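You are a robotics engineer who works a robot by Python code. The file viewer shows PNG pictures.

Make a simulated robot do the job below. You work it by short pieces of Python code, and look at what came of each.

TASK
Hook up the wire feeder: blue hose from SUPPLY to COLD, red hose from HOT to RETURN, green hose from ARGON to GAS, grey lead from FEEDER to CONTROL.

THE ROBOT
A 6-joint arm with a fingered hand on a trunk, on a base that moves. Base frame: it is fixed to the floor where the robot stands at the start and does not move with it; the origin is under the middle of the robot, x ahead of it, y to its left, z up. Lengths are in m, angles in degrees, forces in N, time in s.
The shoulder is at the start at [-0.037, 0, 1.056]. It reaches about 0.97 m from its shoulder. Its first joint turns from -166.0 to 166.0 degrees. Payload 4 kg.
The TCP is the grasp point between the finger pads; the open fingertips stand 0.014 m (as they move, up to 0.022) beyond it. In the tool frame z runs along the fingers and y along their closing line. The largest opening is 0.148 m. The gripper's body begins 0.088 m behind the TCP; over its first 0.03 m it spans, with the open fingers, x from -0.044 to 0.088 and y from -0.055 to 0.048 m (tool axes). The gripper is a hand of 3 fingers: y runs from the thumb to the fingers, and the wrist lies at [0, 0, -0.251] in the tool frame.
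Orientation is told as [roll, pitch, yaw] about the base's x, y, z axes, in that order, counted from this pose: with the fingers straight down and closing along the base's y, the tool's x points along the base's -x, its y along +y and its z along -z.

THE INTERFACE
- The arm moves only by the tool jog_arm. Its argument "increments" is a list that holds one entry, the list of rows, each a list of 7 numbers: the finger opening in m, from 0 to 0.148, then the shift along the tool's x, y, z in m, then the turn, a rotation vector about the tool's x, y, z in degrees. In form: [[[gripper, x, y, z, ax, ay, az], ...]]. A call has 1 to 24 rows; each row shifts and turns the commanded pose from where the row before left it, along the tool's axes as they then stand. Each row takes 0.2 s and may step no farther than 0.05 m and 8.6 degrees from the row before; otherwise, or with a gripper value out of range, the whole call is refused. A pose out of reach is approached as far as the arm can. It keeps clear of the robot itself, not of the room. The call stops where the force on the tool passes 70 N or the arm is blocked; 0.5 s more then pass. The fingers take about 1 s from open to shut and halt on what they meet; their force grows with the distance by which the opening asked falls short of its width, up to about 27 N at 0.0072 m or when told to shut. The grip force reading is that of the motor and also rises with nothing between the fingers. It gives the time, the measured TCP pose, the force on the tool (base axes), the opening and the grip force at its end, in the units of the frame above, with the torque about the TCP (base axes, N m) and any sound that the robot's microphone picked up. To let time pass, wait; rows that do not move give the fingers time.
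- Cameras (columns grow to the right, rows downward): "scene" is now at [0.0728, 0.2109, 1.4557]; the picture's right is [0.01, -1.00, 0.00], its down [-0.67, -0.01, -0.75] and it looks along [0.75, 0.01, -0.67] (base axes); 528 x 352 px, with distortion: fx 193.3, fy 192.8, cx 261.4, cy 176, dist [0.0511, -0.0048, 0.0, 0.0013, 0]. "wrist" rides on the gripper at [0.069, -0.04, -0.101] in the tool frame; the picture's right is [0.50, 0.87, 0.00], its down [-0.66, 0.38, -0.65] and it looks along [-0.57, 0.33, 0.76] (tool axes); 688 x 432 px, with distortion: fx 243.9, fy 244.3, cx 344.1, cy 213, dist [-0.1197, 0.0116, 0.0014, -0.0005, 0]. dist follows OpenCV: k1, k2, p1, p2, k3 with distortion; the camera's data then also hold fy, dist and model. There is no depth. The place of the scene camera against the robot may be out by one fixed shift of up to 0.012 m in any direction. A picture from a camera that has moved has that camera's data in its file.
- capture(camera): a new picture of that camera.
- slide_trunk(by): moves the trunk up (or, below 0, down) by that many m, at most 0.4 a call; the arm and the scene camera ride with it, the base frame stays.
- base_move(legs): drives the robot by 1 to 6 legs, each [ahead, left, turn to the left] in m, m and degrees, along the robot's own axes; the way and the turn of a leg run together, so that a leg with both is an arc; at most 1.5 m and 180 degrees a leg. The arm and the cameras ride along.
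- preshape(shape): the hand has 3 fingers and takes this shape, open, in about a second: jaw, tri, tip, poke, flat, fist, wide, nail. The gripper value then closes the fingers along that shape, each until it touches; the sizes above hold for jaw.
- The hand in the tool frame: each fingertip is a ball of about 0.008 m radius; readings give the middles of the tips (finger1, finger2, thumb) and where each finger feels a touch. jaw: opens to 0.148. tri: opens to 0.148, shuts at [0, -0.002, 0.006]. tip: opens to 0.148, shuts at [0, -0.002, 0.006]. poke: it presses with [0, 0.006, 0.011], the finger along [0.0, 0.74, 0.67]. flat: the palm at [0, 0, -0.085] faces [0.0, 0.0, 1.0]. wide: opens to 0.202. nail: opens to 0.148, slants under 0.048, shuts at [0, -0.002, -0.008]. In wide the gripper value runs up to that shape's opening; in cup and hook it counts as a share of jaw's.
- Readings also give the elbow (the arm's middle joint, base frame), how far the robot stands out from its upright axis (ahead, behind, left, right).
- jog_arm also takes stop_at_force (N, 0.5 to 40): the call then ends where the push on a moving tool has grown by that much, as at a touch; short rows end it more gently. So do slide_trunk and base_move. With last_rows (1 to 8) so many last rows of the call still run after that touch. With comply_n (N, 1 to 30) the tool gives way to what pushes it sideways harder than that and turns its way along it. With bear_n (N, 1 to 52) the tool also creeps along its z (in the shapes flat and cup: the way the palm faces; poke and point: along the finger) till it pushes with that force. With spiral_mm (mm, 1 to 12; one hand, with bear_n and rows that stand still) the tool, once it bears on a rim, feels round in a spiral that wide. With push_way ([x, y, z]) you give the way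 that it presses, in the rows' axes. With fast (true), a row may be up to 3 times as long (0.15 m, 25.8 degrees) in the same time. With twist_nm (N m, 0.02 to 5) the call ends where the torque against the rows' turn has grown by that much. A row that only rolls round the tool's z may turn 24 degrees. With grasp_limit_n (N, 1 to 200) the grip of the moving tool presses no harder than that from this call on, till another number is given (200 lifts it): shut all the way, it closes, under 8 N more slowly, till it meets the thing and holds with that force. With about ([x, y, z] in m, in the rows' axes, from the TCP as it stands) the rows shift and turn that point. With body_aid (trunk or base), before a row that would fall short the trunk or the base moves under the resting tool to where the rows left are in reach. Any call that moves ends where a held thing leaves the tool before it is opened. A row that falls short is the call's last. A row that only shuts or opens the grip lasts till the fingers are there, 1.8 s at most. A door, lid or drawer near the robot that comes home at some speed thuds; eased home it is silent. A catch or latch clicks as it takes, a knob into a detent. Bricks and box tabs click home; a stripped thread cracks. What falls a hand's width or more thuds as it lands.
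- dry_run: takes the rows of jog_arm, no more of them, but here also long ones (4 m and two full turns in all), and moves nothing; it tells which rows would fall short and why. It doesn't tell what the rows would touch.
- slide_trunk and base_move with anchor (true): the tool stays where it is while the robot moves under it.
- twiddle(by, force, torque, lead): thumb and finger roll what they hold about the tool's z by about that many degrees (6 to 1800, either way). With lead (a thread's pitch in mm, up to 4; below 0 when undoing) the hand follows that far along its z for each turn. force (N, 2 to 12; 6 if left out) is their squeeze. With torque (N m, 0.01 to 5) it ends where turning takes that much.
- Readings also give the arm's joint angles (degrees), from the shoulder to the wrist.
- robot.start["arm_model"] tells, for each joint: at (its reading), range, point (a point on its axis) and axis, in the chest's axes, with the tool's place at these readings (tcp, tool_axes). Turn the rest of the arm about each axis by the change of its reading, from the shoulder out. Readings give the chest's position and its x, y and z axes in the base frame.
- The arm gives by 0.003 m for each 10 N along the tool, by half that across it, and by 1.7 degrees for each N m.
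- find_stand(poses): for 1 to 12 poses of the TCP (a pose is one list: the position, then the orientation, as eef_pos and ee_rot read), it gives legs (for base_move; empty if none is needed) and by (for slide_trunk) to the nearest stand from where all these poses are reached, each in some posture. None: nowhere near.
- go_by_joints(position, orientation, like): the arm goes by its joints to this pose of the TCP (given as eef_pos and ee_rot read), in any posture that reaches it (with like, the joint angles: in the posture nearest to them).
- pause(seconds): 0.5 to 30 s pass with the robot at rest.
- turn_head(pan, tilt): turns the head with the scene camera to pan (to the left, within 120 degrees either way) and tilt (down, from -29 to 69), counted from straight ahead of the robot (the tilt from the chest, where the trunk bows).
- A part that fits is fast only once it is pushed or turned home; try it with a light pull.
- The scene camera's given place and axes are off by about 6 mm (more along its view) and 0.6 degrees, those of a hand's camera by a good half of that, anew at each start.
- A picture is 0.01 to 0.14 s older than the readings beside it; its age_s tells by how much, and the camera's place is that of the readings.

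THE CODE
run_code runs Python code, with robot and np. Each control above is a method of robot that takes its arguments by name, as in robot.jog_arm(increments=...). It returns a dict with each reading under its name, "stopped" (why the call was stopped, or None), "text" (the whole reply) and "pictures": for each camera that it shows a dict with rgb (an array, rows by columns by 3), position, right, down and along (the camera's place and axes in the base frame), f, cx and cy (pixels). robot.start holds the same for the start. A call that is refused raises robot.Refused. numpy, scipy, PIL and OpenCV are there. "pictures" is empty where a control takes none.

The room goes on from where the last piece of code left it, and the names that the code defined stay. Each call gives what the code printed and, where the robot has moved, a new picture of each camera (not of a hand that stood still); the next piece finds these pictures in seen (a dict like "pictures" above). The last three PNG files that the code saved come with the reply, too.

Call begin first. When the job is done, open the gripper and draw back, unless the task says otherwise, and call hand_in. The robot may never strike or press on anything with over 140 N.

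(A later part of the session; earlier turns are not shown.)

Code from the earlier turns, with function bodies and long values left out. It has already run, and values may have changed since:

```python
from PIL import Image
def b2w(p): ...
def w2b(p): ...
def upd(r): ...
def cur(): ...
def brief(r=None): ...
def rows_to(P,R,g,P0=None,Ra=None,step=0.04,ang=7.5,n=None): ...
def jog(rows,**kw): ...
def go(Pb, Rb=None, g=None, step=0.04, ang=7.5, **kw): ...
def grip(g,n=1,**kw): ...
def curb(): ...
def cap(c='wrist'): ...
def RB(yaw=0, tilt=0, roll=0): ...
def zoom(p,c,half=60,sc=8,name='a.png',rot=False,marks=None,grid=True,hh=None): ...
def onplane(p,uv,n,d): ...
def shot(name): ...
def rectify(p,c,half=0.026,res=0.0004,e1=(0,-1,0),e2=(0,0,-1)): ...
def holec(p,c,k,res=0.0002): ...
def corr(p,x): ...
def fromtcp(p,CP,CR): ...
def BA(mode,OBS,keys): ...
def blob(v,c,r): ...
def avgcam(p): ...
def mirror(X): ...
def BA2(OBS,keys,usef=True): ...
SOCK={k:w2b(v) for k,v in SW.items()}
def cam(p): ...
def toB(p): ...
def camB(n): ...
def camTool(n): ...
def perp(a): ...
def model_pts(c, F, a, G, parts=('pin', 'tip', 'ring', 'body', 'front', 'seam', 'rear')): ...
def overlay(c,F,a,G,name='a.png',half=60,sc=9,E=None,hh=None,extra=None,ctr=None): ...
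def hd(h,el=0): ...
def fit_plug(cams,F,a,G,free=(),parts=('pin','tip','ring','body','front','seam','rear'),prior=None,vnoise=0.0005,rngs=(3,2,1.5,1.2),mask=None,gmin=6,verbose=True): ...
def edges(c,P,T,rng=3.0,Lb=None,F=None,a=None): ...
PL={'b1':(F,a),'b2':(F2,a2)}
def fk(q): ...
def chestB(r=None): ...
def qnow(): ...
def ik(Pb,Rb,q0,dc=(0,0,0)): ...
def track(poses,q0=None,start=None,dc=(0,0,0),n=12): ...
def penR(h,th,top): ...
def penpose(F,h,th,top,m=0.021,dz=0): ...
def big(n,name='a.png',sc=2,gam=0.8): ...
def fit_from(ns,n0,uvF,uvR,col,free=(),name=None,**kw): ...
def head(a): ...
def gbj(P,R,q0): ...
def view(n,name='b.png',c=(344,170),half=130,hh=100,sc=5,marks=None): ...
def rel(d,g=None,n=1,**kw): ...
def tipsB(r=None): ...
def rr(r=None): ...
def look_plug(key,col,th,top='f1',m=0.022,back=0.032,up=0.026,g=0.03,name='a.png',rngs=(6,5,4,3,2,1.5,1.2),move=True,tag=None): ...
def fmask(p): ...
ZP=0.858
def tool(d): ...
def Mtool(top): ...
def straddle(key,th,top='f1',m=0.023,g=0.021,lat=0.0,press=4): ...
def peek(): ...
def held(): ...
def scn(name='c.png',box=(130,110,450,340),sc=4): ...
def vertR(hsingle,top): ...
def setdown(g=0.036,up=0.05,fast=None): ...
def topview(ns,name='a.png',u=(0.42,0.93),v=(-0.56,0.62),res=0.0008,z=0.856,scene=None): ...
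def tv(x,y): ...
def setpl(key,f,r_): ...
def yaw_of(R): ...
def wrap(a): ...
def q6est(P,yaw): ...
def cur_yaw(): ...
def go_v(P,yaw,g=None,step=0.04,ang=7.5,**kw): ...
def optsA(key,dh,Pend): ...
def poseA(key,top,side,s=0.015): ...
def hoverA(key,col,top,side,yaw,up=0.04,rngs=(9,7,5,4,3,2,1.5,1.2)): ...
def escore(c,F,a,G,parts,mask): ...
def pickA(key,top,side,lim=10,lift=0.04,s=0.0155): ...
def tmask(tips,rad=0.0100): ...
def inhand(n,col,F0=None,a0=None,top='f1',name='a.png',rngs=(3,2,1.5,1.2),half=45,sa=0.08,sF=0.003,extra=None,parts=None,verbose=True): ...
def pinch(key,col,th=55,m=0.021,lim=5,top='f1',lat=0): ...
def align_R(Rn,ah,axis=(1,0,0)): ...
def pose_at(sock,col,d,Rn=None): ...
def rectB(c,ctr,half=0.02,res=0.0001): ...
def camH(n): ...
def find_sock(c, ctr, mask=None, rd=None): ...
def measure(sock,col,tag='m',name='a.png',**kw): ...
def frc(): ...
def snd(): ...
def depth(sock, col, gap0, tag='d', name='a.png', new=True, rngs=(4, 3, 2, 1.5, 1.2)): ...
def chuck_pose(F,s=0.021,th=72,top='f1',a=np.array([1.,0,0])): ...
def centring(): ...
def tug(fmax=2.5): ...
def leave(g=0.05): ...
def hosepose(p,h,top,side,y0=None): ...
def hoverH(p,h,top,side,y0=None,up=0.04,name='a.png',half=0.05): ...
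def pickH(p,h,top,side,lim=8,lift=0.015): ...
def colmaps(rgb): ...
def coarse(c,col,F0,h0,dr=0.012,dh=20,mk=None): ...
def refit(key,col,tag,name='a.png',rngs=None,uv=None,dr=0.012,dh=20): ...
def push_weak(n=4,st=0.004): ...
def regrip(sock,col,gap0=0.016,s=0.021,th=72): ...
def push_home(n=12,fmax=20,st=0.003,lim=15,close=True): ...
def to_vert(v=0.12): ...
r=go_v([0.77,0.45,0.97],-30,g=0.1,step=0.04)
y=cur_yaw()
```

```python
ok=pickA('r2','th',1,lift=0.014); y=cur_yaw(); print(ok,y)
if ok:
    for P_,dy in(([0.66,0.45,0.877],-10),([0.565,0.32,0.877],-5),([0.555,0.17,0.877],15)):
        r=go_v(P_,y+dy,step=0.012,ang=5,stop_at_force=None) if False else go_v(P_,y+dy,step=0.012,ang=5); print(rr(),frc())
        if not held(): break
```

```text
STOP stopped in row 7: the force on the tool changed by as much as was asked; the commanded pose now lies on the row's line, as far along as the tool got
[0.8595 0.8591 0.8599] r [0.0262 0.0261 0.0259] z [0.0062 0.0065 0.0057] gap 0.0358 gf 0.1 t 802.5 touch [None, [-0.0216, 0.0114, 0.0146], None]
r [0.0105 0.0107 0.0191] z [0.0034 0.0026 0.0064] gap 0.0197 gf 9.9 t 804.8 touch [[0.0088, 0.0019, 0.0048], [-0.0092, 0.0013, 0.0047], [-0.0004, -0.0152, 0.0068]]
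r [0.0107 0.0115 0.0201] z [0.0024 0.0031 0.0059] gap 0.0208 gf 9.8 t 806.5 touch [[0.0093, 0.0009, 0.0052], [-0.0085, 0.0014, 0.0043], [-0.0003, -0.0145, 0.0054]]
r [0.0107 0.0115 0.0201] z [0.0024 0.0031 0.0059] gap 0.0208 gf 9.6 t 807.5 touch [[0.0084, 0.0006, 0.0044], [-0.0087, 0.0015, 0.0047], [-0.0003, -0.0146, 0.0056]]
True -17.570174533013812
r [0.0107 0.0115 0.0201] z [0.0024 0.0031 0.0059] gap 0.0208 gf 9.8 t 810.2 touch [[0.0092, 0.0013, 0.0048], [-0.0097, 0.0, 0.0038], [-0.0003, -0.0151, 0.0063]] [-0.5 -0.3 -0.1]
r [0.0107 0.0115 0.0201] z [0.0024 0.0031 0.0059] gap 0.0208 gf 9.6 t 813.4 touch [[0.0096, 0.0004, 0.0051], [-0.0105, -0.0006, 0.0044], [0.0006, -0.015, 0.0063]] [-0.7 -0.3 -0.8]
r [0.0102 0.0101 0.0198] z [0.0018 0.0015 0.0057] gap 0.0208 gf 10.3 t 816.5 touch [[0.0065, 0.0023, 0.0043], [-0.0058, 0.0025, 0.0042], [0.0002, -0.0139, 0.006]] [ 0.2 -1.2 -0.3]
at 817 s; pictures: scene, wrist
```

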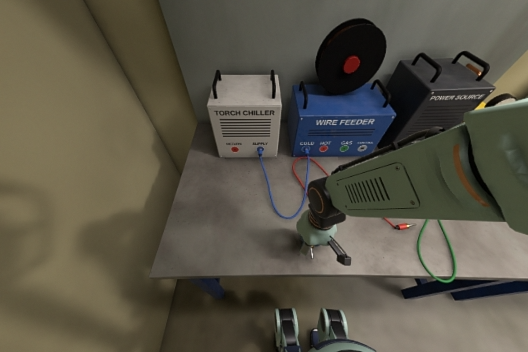

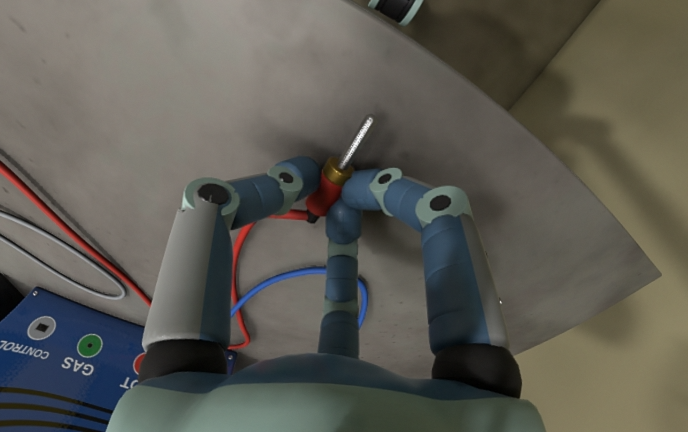

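```python
for P_,dy in(([0.55,0.05,0.88],15),([0.54,-0.02,0.90],15)):
    r=go_v(P_,y+dy,step=0.012,ang=5); print(rr(),frc())
    if not held(): break
scn(seen,'a.png',(240,120,460,290),5) if False else None
```

```text
r [0.0102 0.0101 0.0198] z [0.0018 0.0015 0.0057] gap 0.0209 gf 10.3 t 820.0 touch [[0.0064, 0.0016, 0.0045], [-0.0067, 0.0032, 0.0031], [0.0004, -0.0141, 0.0061]] [-1.4 -0.   0.5]
r [0.0102 0.0101 0.0198] z [0.0018 0.0015 0.0057] gap 0.0209 gf 10.2 t 821.8 touch [[0.0053, 0.0023, 0.0052], [-0.0062, 0.0032, 0.002], [0.0002, -0.0142, 0.0053]] [-0.6  0.1 -0.9]
at 822 s; pictures: scene, wrist
```

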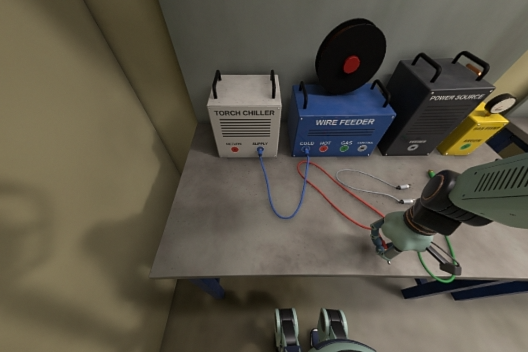

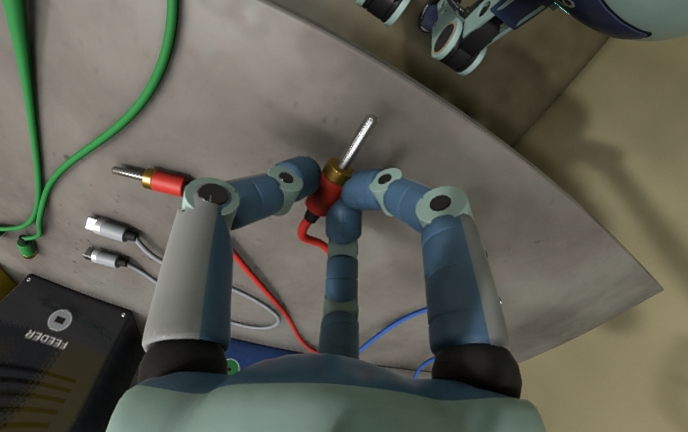

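```python
r=go_v([0.54,-0.06,1.0],y+15,step=0.012,ang=5); print(rr(),frc()); p,i1=scn(None,(220,120,480,300),3)
r=go_v([0.55,-0.07,1.12],y+15,step=0.012,ang=5); print(rr(),frc()); p,i2=scn(None,(220,120,480,300),3)
Image.fromarray(np.hstack([i1,i2])).save('a.png')
```

```text
r [0.0102 0.0101 0.0198] z [0.0018 0.0015 0.0057] gap 0.0208 gf 9.8 t 824.1 touch [[0.0048, 0.0021, 0.0048], [-0.0064, 0.0035, 0.0036], [-0.0001, -0.0145, 0.0057]] [ 0.6 -0.  -0.8]
r [0.0102 0.0101 0.0198] z [0.0018 0.0015 0.0057] gap 0.0208 gf 10.0 t 826.6 touch [[0.0045, 0.0029, 0.0052], [-0.0057, 0.0029, 0.0028], [0.0002, -0.0131, 0.0068]] [-0.6  0.7  0.1]
at 827 s; pictures: scene, wrist, a.png
```

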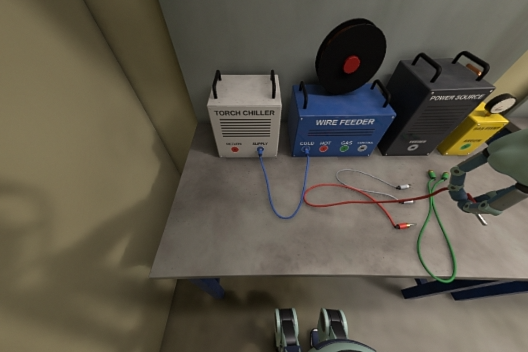

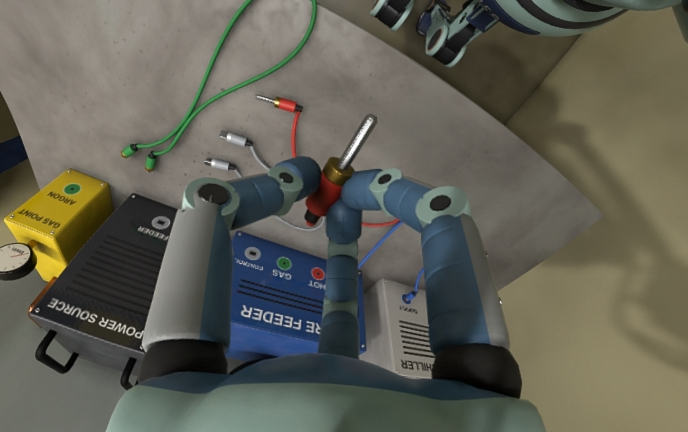

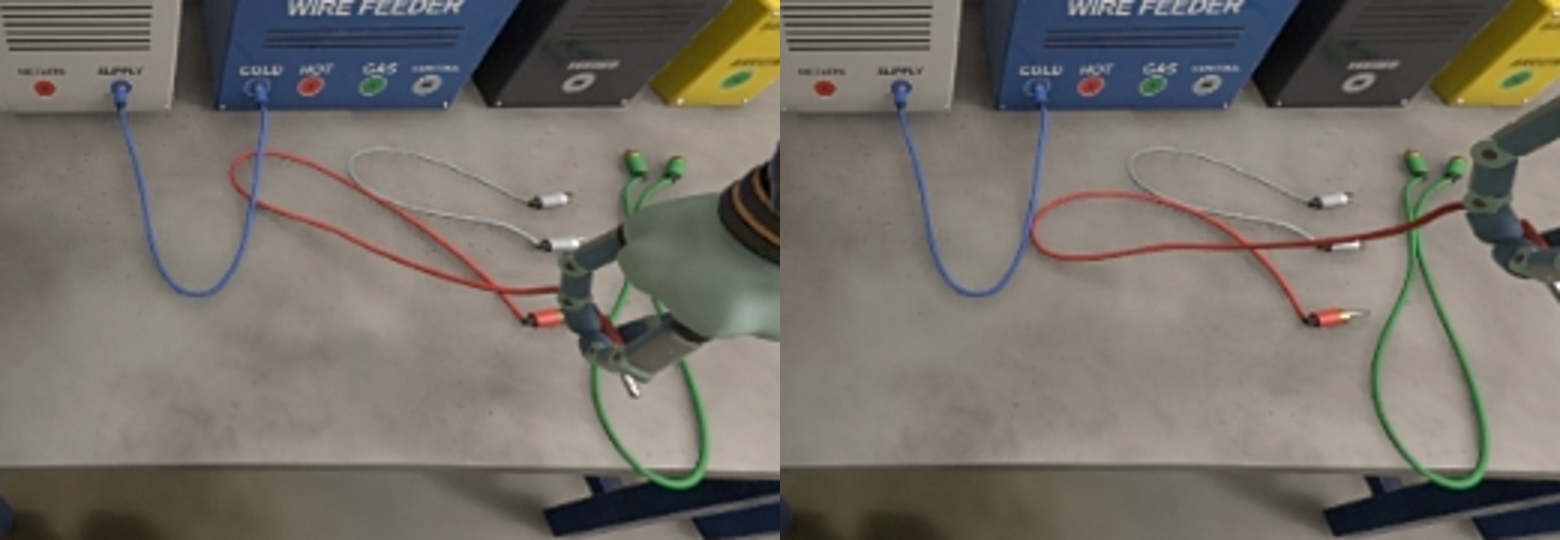

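```python
r=go_v([0.55,0.05,1.24],y-10,step=0.012,ang=5); print(rr(),frc()); p,i1=scn(None,(150,110,450,310),2)
r=go_v([0.54,0.25,1.26],y-45,step=0.012,ang=5); print(rr(),frc()); p,i2=scn(None,(150,110,450,310),2)
Image.fromarray(np.hstack([i1,i2])).save('a.png')
```

```text
r [0.0102 0.0101 0.0198] z [0.0018 0.0015 0.0057] gap 0.0208 gf 9.8 t 830.1 touch [[0.0053, 0.0031, 0.0048], [-0.0059, 0.0032, 0.0028], [0.0004, -0.0131, 0.0057]] [-0.4 -0.4 -0.8]
r [0.0102 0.0101 0.0198] z [0.0018 0.0015 0.0057] gap 0.0208 gf 10.5 t 834.0 touch [[0.006, 0.0029, 0.0051], [-0.0043, 0.0035, 0.004], [-0.0001, -0.0119, 0.0067]] [ 0.5 -0.1 -0.3]
at 834 s; pictures: scene, wrist, a.png
```

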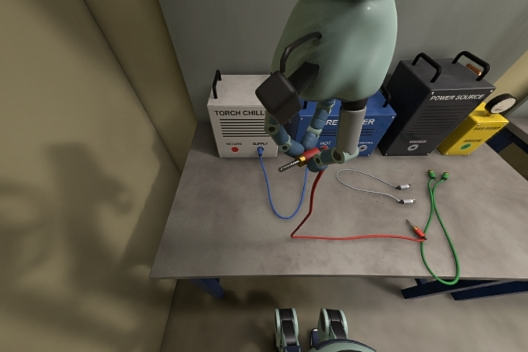

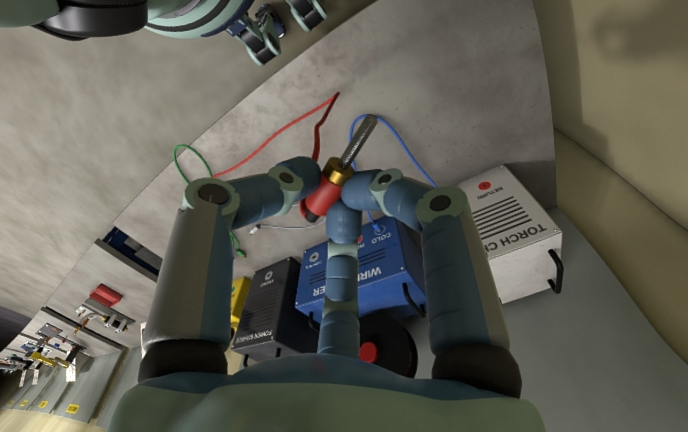

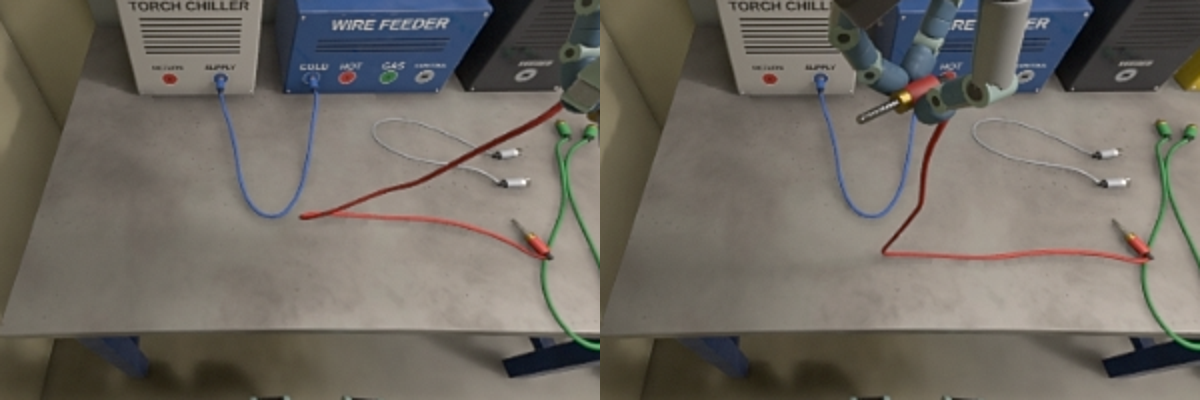

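```python
r=go_v([0.56,0.42,1.26],y-80,step=0.012,ang=5); print(rr(),frc()); p,i1=scn(None,(150,110,450,310),2)
r=go_v([0.66,0.43,1.17],y-120,step=0.012,ang=5); print(rr(),frc()); p,i2=scn(None,(150,110,450,310),2)
Image.fromarray(np.hstack([i1,i2])).save('a.png')
```

```text
r [0.0102 0.0101 0.0198] z [0.0018 0.0015 0.0057] gap 0.0208 gf 10.2 t 835.4 touch [[0.0043, 0.0027, 0.0047], [-0.0052, 0.0028, 0.0034], [0.0001, -0.0134, 0.0053]] [-0.6 -0.1 -0.3]
r [0.0102 0.0101 0.0198] z [0.0018 0.0015 0.0057] gap 0.0208 gf 9.9 t 839.3 touch [[0.0048, 0.0026, 0.0056], [-0.0042, 0.0027, 0.0027], [-0.0006, -0.0131, 0.0063]] [ 0.4 -0.2 -0.4]
at 839 s; pictures: scene, wrist, a.png
```

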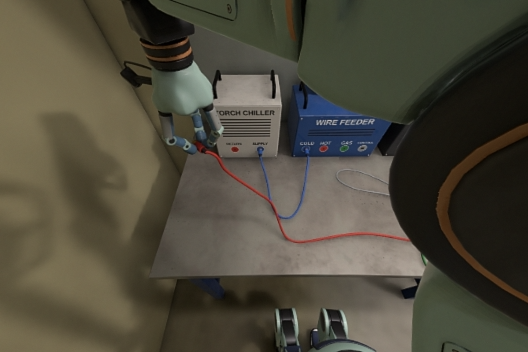

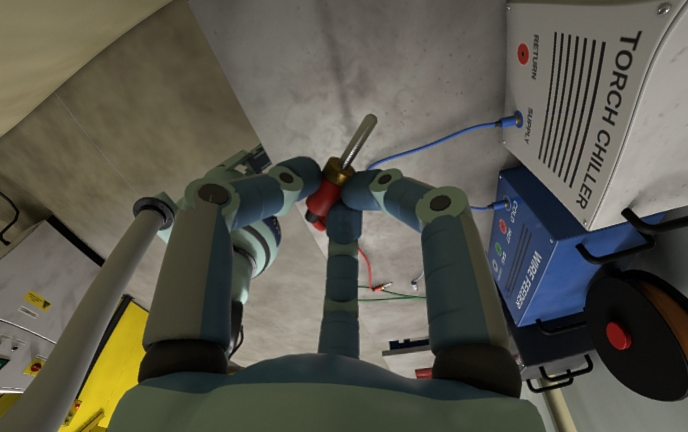

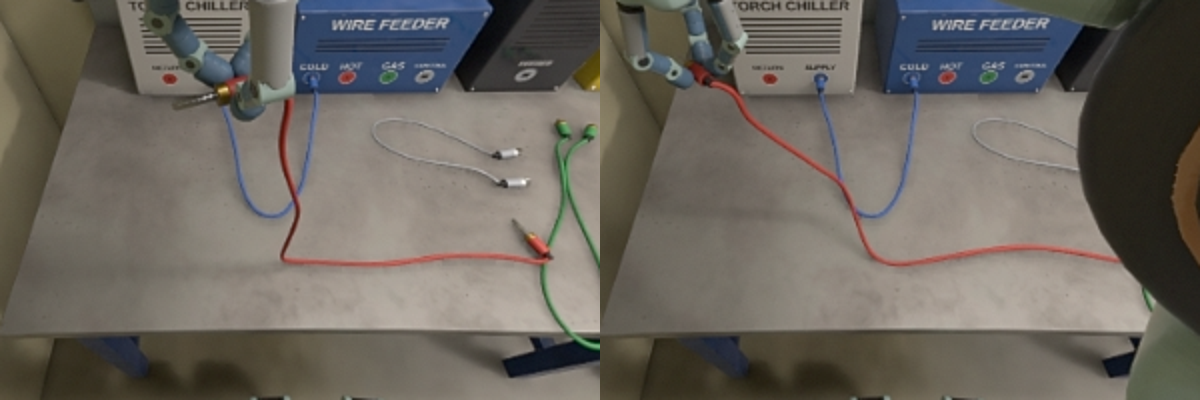

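```python
print(curb()[0],cur_yaw(),qnow())
r=go_v([0.75,0.44,1.05],y-140,step=0.012,ang=5); print(rr(),frc(),curb()[0]); p,i1=scn(None,(150,110,450,310),2)
r=go_v([0.79,0.42,0.93],y-145,step=0.012,ang=5); print(rr(),frc(),curb()[0]); p,i2=scn(None,(150,110,450,310),2)
Image.fromarray(np.hstack([i1,i2])).save('a.png')
```

```text
[0.6609 0.43   1.1686] -137.26999999999998 [-45.3  14.   70.   -7.2  88.9  91.5]
r [0.0102 0.0101 0.0198] z [0.0018 0.0015 0.0057] gap 0.0208 gf 9.9 t 842.3 touch [[0.0047, 0.0039, 0.0051], [-0.0054, 0.0027, 0.0027], [-0.0002, -0.0137, 0.0066]] [-0.2 -0.2 -0.6] [0.7512 0.4394 1.0507]
r [0.0102 0.0101 0.0198] z [0.0018 0.0015 0.0057] gap 0.0208 gf 10.0 t 845.2 touch [[0.0046, 0.0032, 0.0045], [-0.0041, 0.0029, 0.0036], [0.0, -0.0128, 0.0063]] [ 0.4  0.3 -0.6] [0.7893 0.4206 0.93  ]
at 845 s; pictures: scene, wrist, a.png
```

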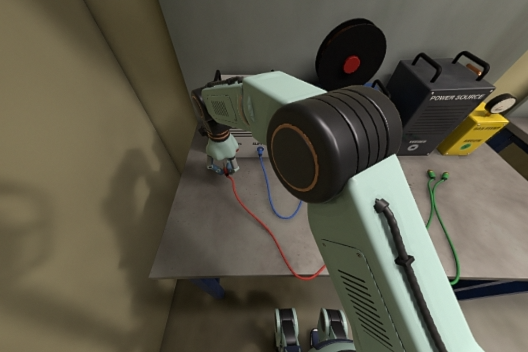

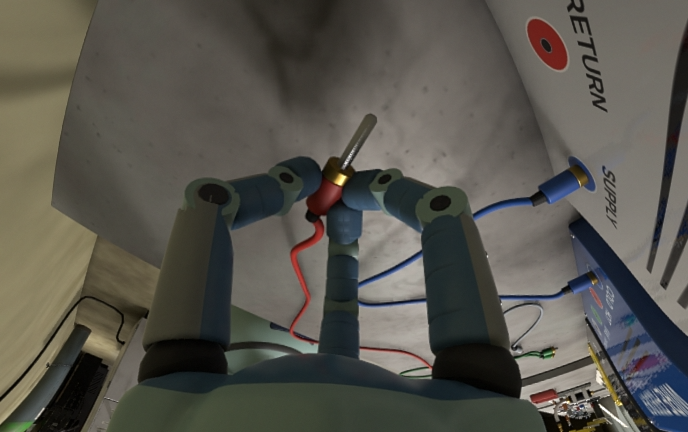

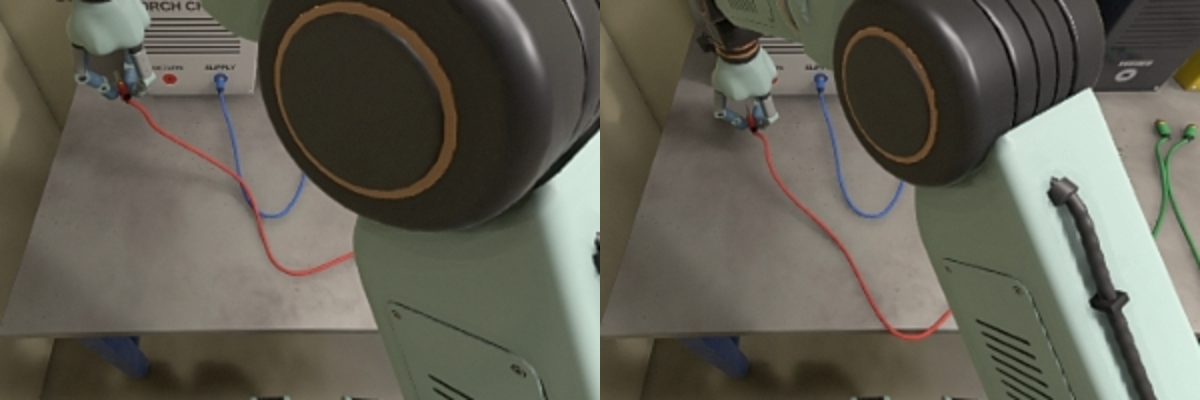

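```python
r=go_v([0.812,0.41,0.885],y-128,step=0.012,ang=5); print(rr(),frc(),curb()[0])
setdown(); r=go_v([0.76,0.38,0.99],-100,g=0.148)
r=go_v([0.66,0.33,0.99],-30,g=0.148); shot('t1')
r=go_v([0.56,0.12,0.99],-30,g=0.148); shot('t2')
r=go_v([0.58,-0.08,0.99],-30,g=0.148); shot('t3')
topview(['t1','t2','t3'])
```

```text
r [0.0102 0.0101 0.0198] z [0.0018 0.0015 0.0057] gap 0.0208 gf 10.3 t 846.6 touch [[0.0051, 0.0031, 0.0054], [-0.0048, 0.003, 0.0039], [-0.0005, -0.0133, 0.0063]] [-0.1  0.4  0.2] [0.8123 0.4092 0.8847]
STOP stopped in row 8: the force on the tool changed by as much as was asked; the commanded pose now lies on the row's line, as far along as the tool got
r [0.0102 0.0101 0.0198] z [0.0018 0.0015 0.0057] gap 0.0209 gf 9.6 t 849.5 touch [[0.0049, 0.0038, 0.005], [-0.0047, 0.0021, 0.0035], [0.0002, -0.0127, 0.0049]]
at 861 s; pictures: scene, wrist, a.png
```

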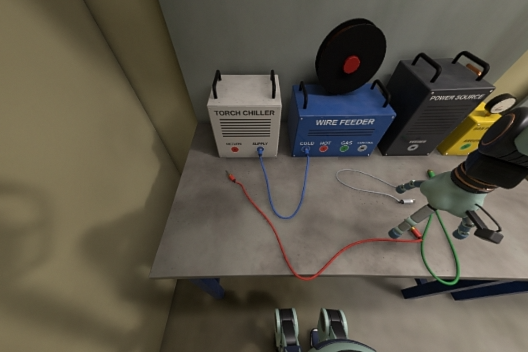

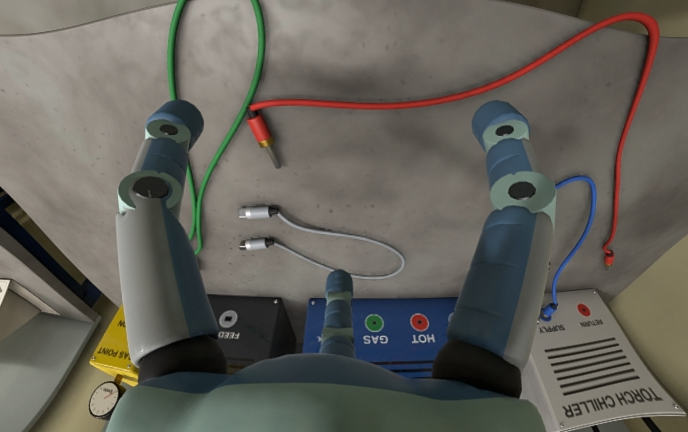

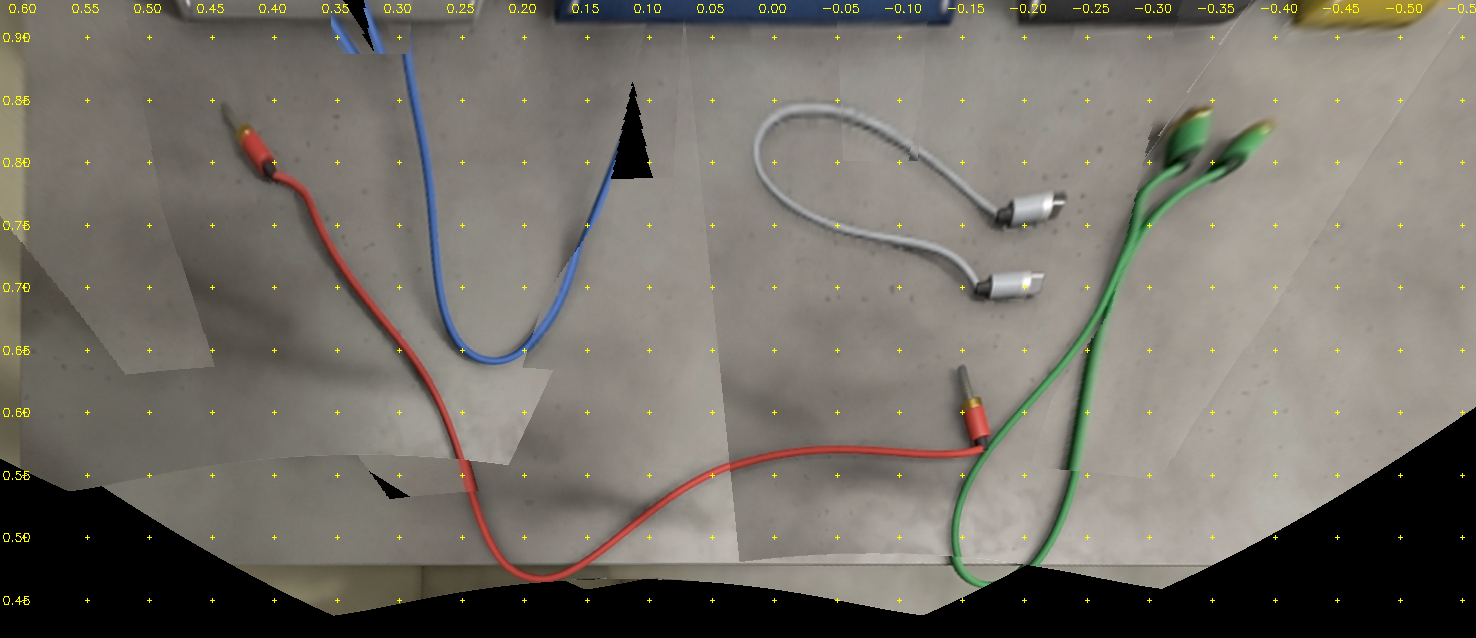

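```python
setpl('r2',(243,128),(270,172)); setpl('r1',(972,398),(982,445))
hoverH((0.568,-0.095),-90,'th',-1)
```

```text
r2 [0.8276 0.4256 0.858 ] 32
r1 [ 0.6116 -0.1576  0.858 ] 12
at 865 s; pictures: scene, wrist, a.png
```

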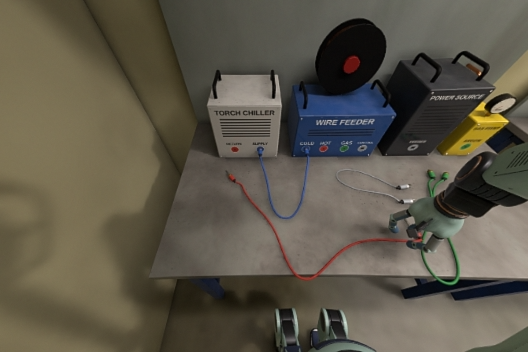

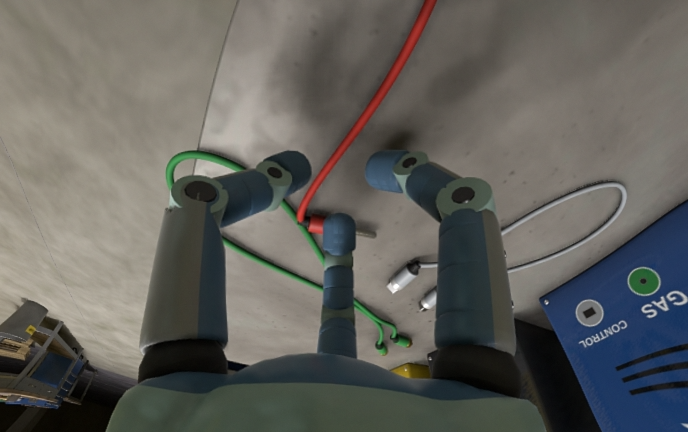

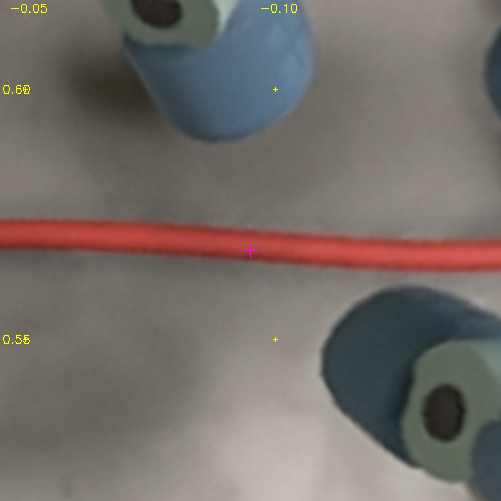

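```python
ok=pickH((0.569,-0.095),-93,'th',-1,lift=0.012); y=cur_yaw()
r=go_v([0.585,-0.04,0.88],y+8,step=0.01,ang=4); p,i1=scn(None,(250,130,480,310),3)
r=go_v([0.655,0.01,0.88],y+35,step=0.01,ang=4); p,i2=scn(None,(250,130,480,310),3)
Image.fromarray(np.hstack([i1,i2])).save('a.png')
```

```text
STOP stopped in row 6: the force on the tool changed by as much as was asked; the commanded pose now lies on the row's line, as far along as the tool got
[0.8588 0.8591 0.859 ] r [0.0259 0.0243 0.0251] z [0.0063 0.006  0.0061] gap 0.0329 gf 0.0 t 868.0 touch [[0.0202, 0.0133, 0.0149], None, None]
r [0.0097 0.0117 0.0085] z [0.0083 0.0077 0.0078] gap 0.0000 gf 8.4 t 870.5 touch [None, [-0.0113, 0.0031, 0.0165], None]
r [0.0099 0.0109 0.0078] z [0.0072 0.0077 0.0072] gap 0.0000 gf 7.7 t 872.3 touch None
at 877 s; pictures: scene, wrist, a.png
```

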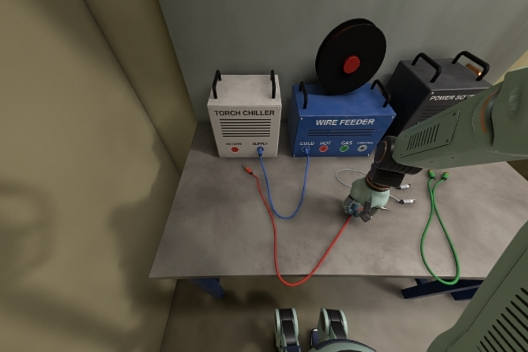

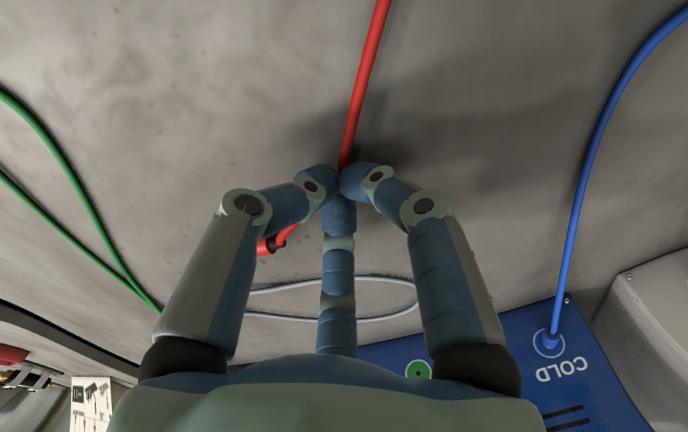

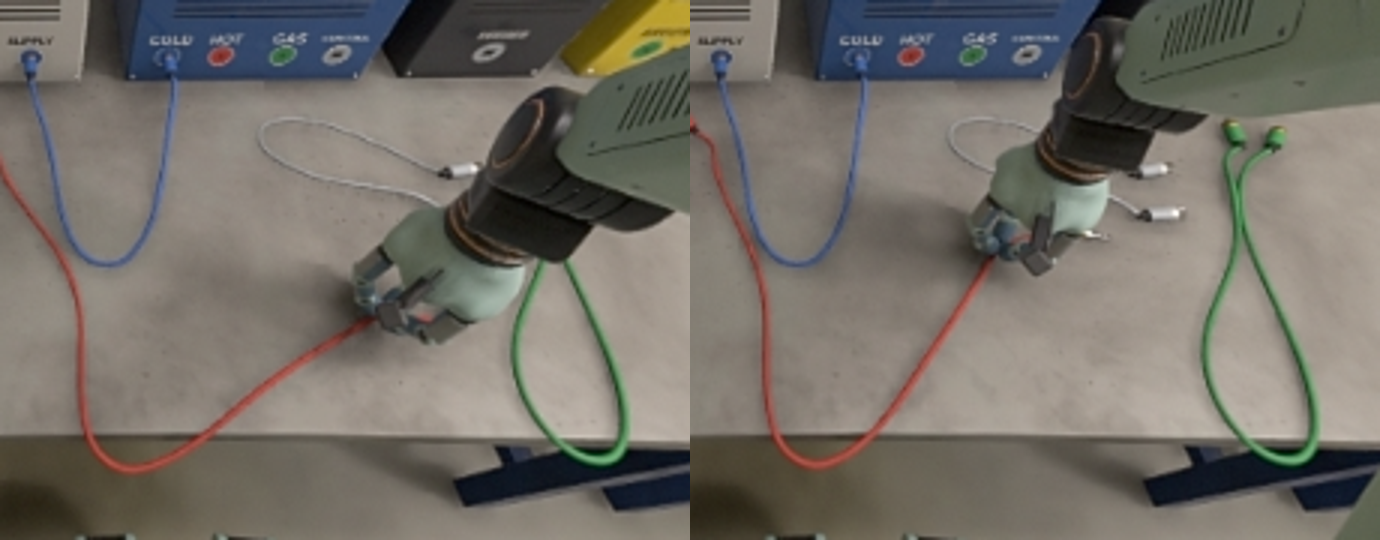

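```python
def dropH(z=0.868):
    P=curb()[0]; r=go([P[0],P[1],z],None,step=0.006,stop_at_force=4); r=grip(0.03,3); r=rel([0,0,0.05],n=4)
dropH(); r=go_v([0.66,0.0,0.99],-30,g=0.148); shot('t1'); r=go_v([0.62,0.2,0.99],-30,g=0.148); shot('t2'); topview(['t1','t2'],v=(-0.4,0.5),res=0.0007)
```

```text
at 884 s; pictures: scene, wrist, a.png
```

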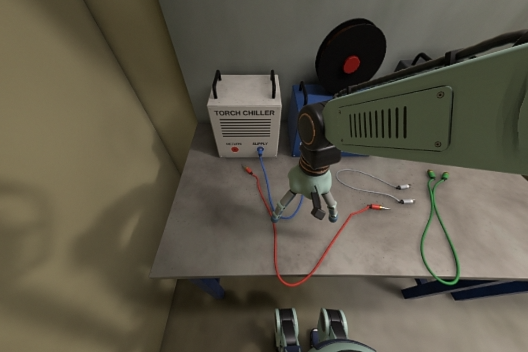

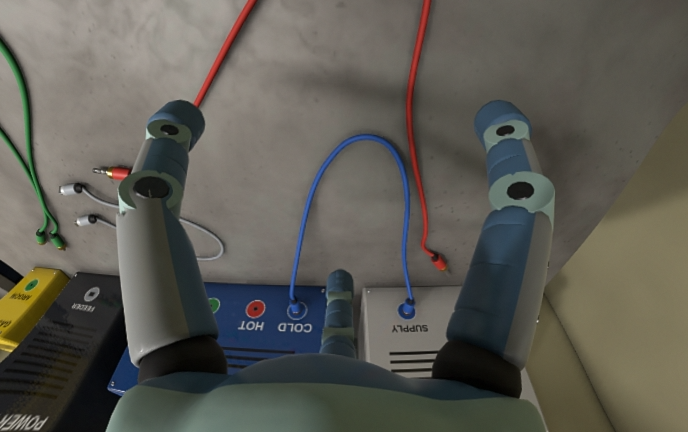

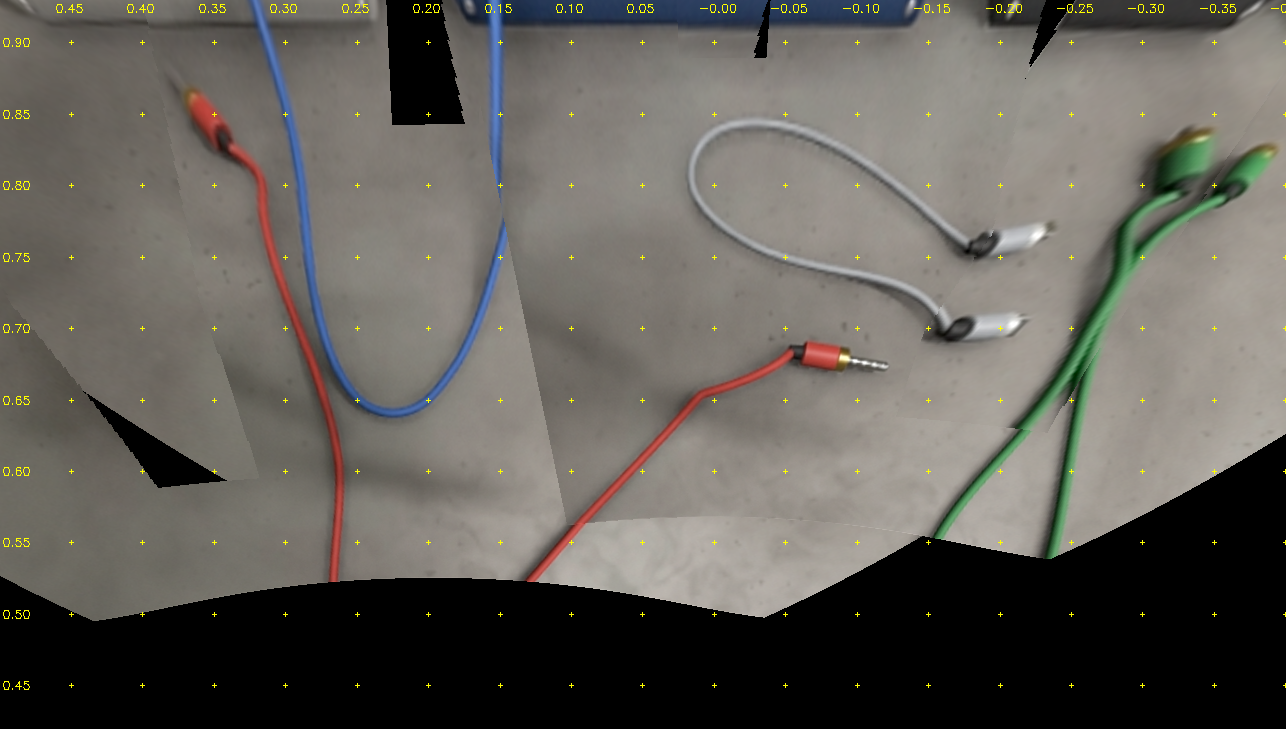

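```python
setpl('r1',(850,359),(805,354)); print(optsA('r1',65,[0.79,0.06]))
hoverA('r1','red','th',-1,-96)
```

```text
r1 [ 0.6787 -0.095   0.858 ] -96
[('th', 1, -276, array([160., 116.])), ('th', -1, -96, array([-20., -64.])), ('f1', 1, -156, array([40., -4.])), ('f2', 1, -36, array([ -80., -124.])), ('f2', -1, -216, array([100.,  56.]))]
 coarse 91.4 [ 0.6767 -0.0908  0.858 ] -100
r1 F [ 0.6771 -0.0902  0.8576] head -99.5 score 27.7
at 888 s; pictures: scene, wrist, a.png
```

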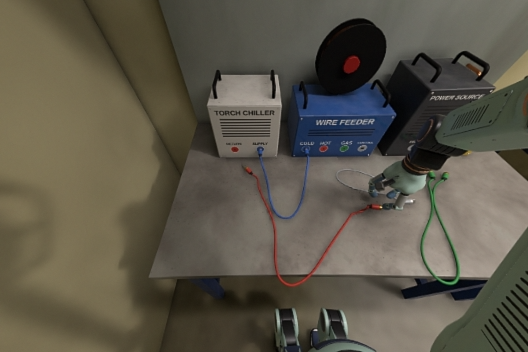

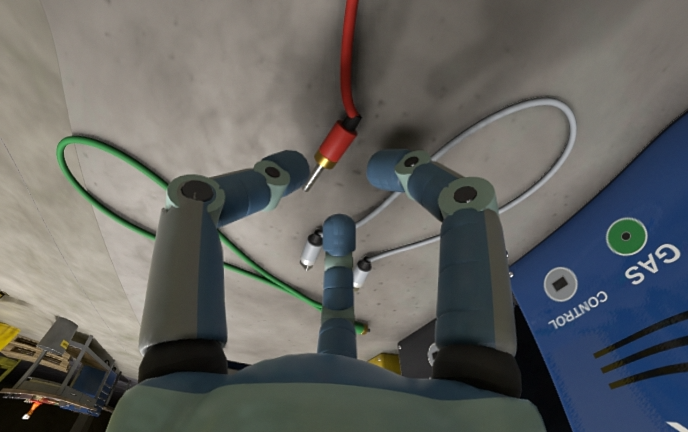

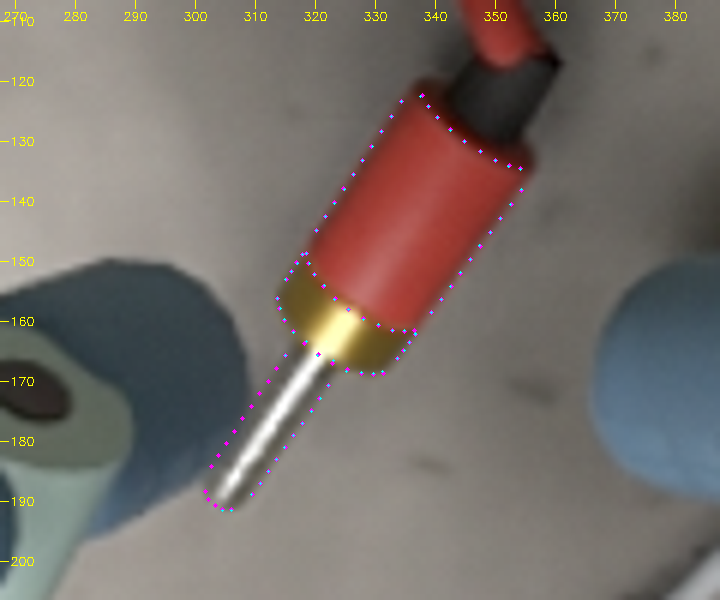

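```python
ok=pickA('r1','th',-1,lift=0.025); y=cur_yaw(); print(ok,y)
if ok:
    r=go_v([0.74,0.02,0.89],y+45,step=0.012,ang=5); print(rr())
    r=go_v([0.795,0.07,0.885],y+75,step=0.012,ang=5); print(rr()); shot('t1'); topview(['t1'],u=(0.6,0.92),v=(-0.1,0.25),res=0.0005,z=0.87)
```

```text
STOP stopped in row 6: the force on the tool changed by as much as was asked; the commanded pose now lies on the row's line, as far along as the tool got
[0.8592 0.8608 0.8603] r [0.0266 0.0267 0.0264] z [0.0069 0.0053 0.0058] gap 0.0358 gf 0.1 t 891.4 touch [None, [-0.0211, 0.0129, 0.0153], None]
r [0.0112 0.0108 0.019 ] z [0.0035 0.0027 0.0059] gap 0.0196 gf 9.8 t 893.6 touch [[0.0083, 0.0011, 0.0048], [-0.0082, 0.0018, 0.0046], [-0.0003, -0.0141, 0.0065]]
r [0.0108 0.0102 0.019 ] z [0.002  0.0023 0.0059] gap 0.0197 gf 9.9 t 895.4 touch [[0.0049, 0.0028, 0.0039], [-0.0051, 0.0031, 0.0044], [-0.0002, -0.0137, 0.007]]
r [0.0108 0.0102 0.019 ] z [0.002  0.0023 0.0059] gap 0.0197 gf 10.1 t 896.5 touch [[0.0051, 0.003, 0.0043], [-0.0052, 0.0028, 0.0052], [0.0, -0.0143, 0.0069]]
True -99.27
r [0.0108 0.0102 0.019 ] z [0.002  0.0023 0.0059] gap 0.0198 gf 10.3 t 899.0 touch [[0.005, 0.0029, 0.0042], [-0.0049, 0.003, 0.0047], [0.0, -0.013, 0.007]]
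r [0.0108 0.0102 0.019 ] z [0.002  0.0023 0.0059] gap 0.0199 gf 10.0 t 900.9 touch [[0.0048, 0.0029, 0.0052], [-0.0045, 0.0031, 0.0038], [-0.0003, -0.0123, 0.0073]]
at 901 s; pictures: scene, wrist, a.png
```

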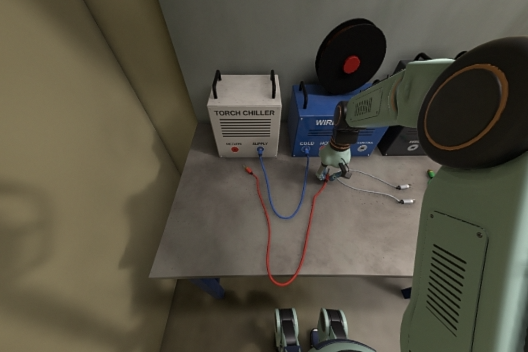

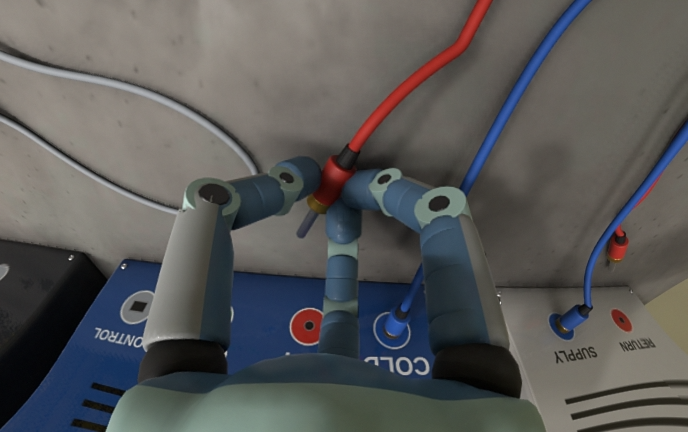

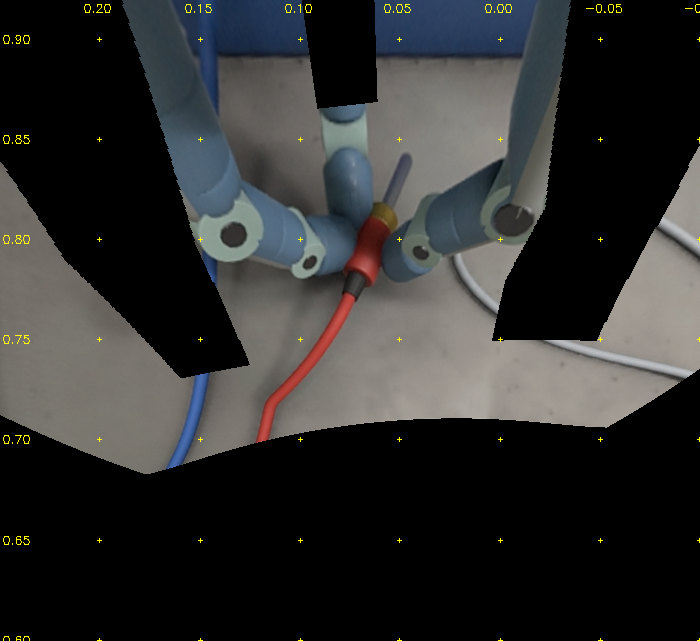

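```python
r=go_v([0.797,0.062,0.88],y+85,step=0.012,ang=5)
def place(key,col,h):
    P=curb()[0]; setdown(); PL[key]=(np.array([P[0],P[1],ZP])+0.0155*hd(h),hd(h))
    r=go_v([P[0]-0.01,P[1],0.94],cur_yaw(),g=0.06); shot('t1'); refit(key,col,'t1',name='b.png',dr=0.025,dh=28)
def to_pen(key,col,th=55,m=0.021):
    F,a=PL[key]; h=head(a); P,R=penpose(F,h,th,'f1'); Ps=np.array([0.73,F[1]+0.02,1.04]); Rs=penR(h/2,55,'f1')
    q,e=ik(Ps,Rs,[-5,15,125,20*np.sign(-h),-35,50]); print(q.round(),e)
    return Ps,Rs,q,P,R
place('r1','red',-14)
Ps,Rs,q,P,R=to_pen('r1','red')
Pi,Ri=penpose(SOCK['HOT']-[0.03,0,0],0,55,'f1'); Pc,Rc_=chuck_pose(SOCK['HOT']-[0.016,0,0])
track([(P+[0,0,0.03],R),(P,R),(Pi,Ri),(Pc,Rc_)],q0=q,start=(np.array(Ps),Rs))
```

```text
STOP stopped in row 7: the force on the tool changed by as much as was asked; the commanded pose now lies on the row's line, as far along as the tool got
r [0.0089 0.0102 0.019 ] z [0.0018 0.0023 0.0059] gap 0.0198 gf 10.1 t 905.1 touch [[0.0054, 0.0018, 0.005], [-0.0054, 0.0032, 0.0042], [-0.0003, -0.0125, 0.0069]]
 coarse 88.1 [0.8108 0.0519 0.858 ] -10
r1 F [0.8097 0.0517 0.8578] head -13.5 score 21.5
[  1. -12. 144.  14. -17.  50.] 9.248152564816404e-09
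q [ -1.  18. 138.  17. -42.  55.] margin [163.  74.   3. 147.  73. 117.] min|q5| 20 err 0.0 elbow [0.47 0.1  1.37] wrist [0.59 0.1  1.04]
q [ -1.  23. 137.  16. -46.  57.] margin [163.  95.   9. 147.  69. 115.] min|q5| 42 err 0.0 elbow [0.5  0.1  1.35] wrist [0.59 0.1  1.01]
q [  6.  22. 124. -12. -32.  67.] margin [158.  95.  11. 150.  70. 105.] min|q5| 32 err 0.0 elbow [0.49 0.08 1.35] wrist [0.66 0.06 1.05]
q [  6.  31. 128.  -8. -61.  63.] margin [158.  87.  19. 153.  54. 106.] min|q5| 34 err 0.0 elbow [0.53 0.08 1.31] wrist [0.63 0.06 0.98]
at 909 s; pictures: scene, wrist, b.png
```

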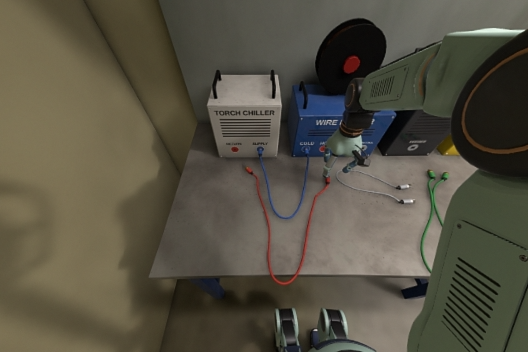

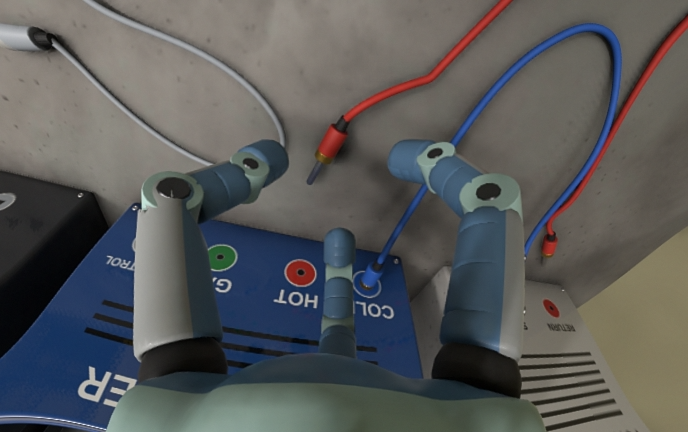

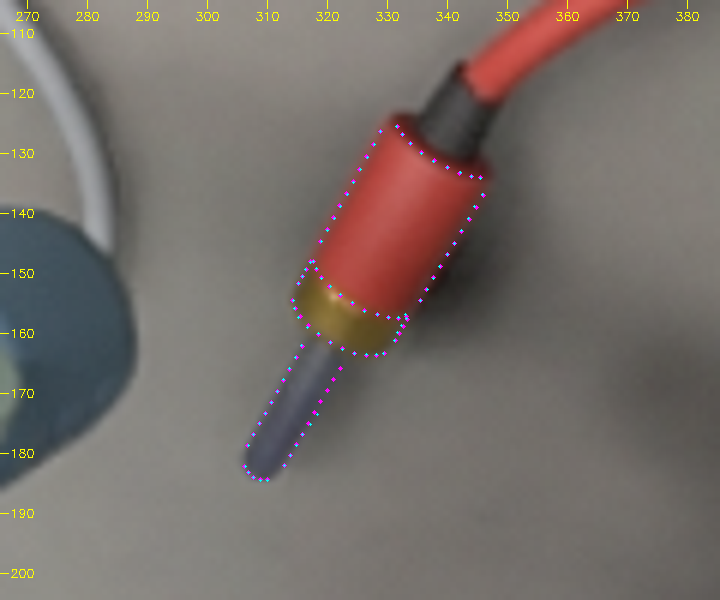

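```python
r=go_v([0.73,0.06,1.04],-30,g=0.03)
gbj([0.76,0.07,1.02],Rs,q)
look_plug('r1','red',55,m=0.021,name='c.png')
print(pinch('r1','red'))
```

```text
ik [  1.  -5. 140.  11. -20.  53.] 5.978470591677559e-08
t 912.8 posB [0.7598 0.0703 1.02  ] rpy [35.3, 45.1, -130.2] F_B [0.6 0.2 0.5] T_B [-0.   -0.01 -0.01] gap 0.0304 gf 0.2 stop None
[0.9, -5.4, 0.0, 140.2, 12.3, -20.1, 51.7]
 coarse 92.6 [0.8107 0.0537 0.858 ] -13
r1 F [0.8102 0.0539 0.8578] head -14.0 score 22.2
r [0.017  0.0178 0.0178] z [0.006  0.0066 0.0069] gap 0.0202 gf 0.0 t 916.6 touch None
STOP stopped in row 7: the force on the tool changed by as much as was asked; the commanded pose now lies on the row's line, as far along as the tool got
[[0.805  0.0576 0.8802]
 [0.7868 0.0467 0.8588]
 [0.7949 0.0762 0.8585]]
r [0.017  0.0178 0.0178] z [0.006  0.0061 0.0069] gap 0.0193 gf 0.1 t 919.8 touch [None, None, [-0.0056, -0.0186, 0.0143]]
r [0.0123 0.0163 0.0156] z [0.0042 0.0064 0.0049] gap 0.0178 gf 4.6 t 922.2 touch [None, [-0.0107, 0.0032, 0.0061], [-0.0042, -0.0126, 0.0102]]
 inhand theta 55.5 yaw -1.9 m 0.0219 lat -0.0012 M above axis 0.001 tip [0.0193 0.0098 0.0495] n 51 score 21.1
r [0.0108 0.0159 0.0166] z [0.0035 0.0051 0.0058] gap 0.0176 gf 3.2 t 924.1 touch [None, [-0.0114, 0.0023, 0.006], [-0.0031, -0.0119, 0.0058]]
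 inhand theta 56.7 yaw 1.8 m 0.0226 lat 0.001 M above axis 0.0021 tip [0.0157 0.011  0.0509] n 52 score 24.8
True
at 924 s; pictures: scene, wrist, c.png, b.png, a.png
```

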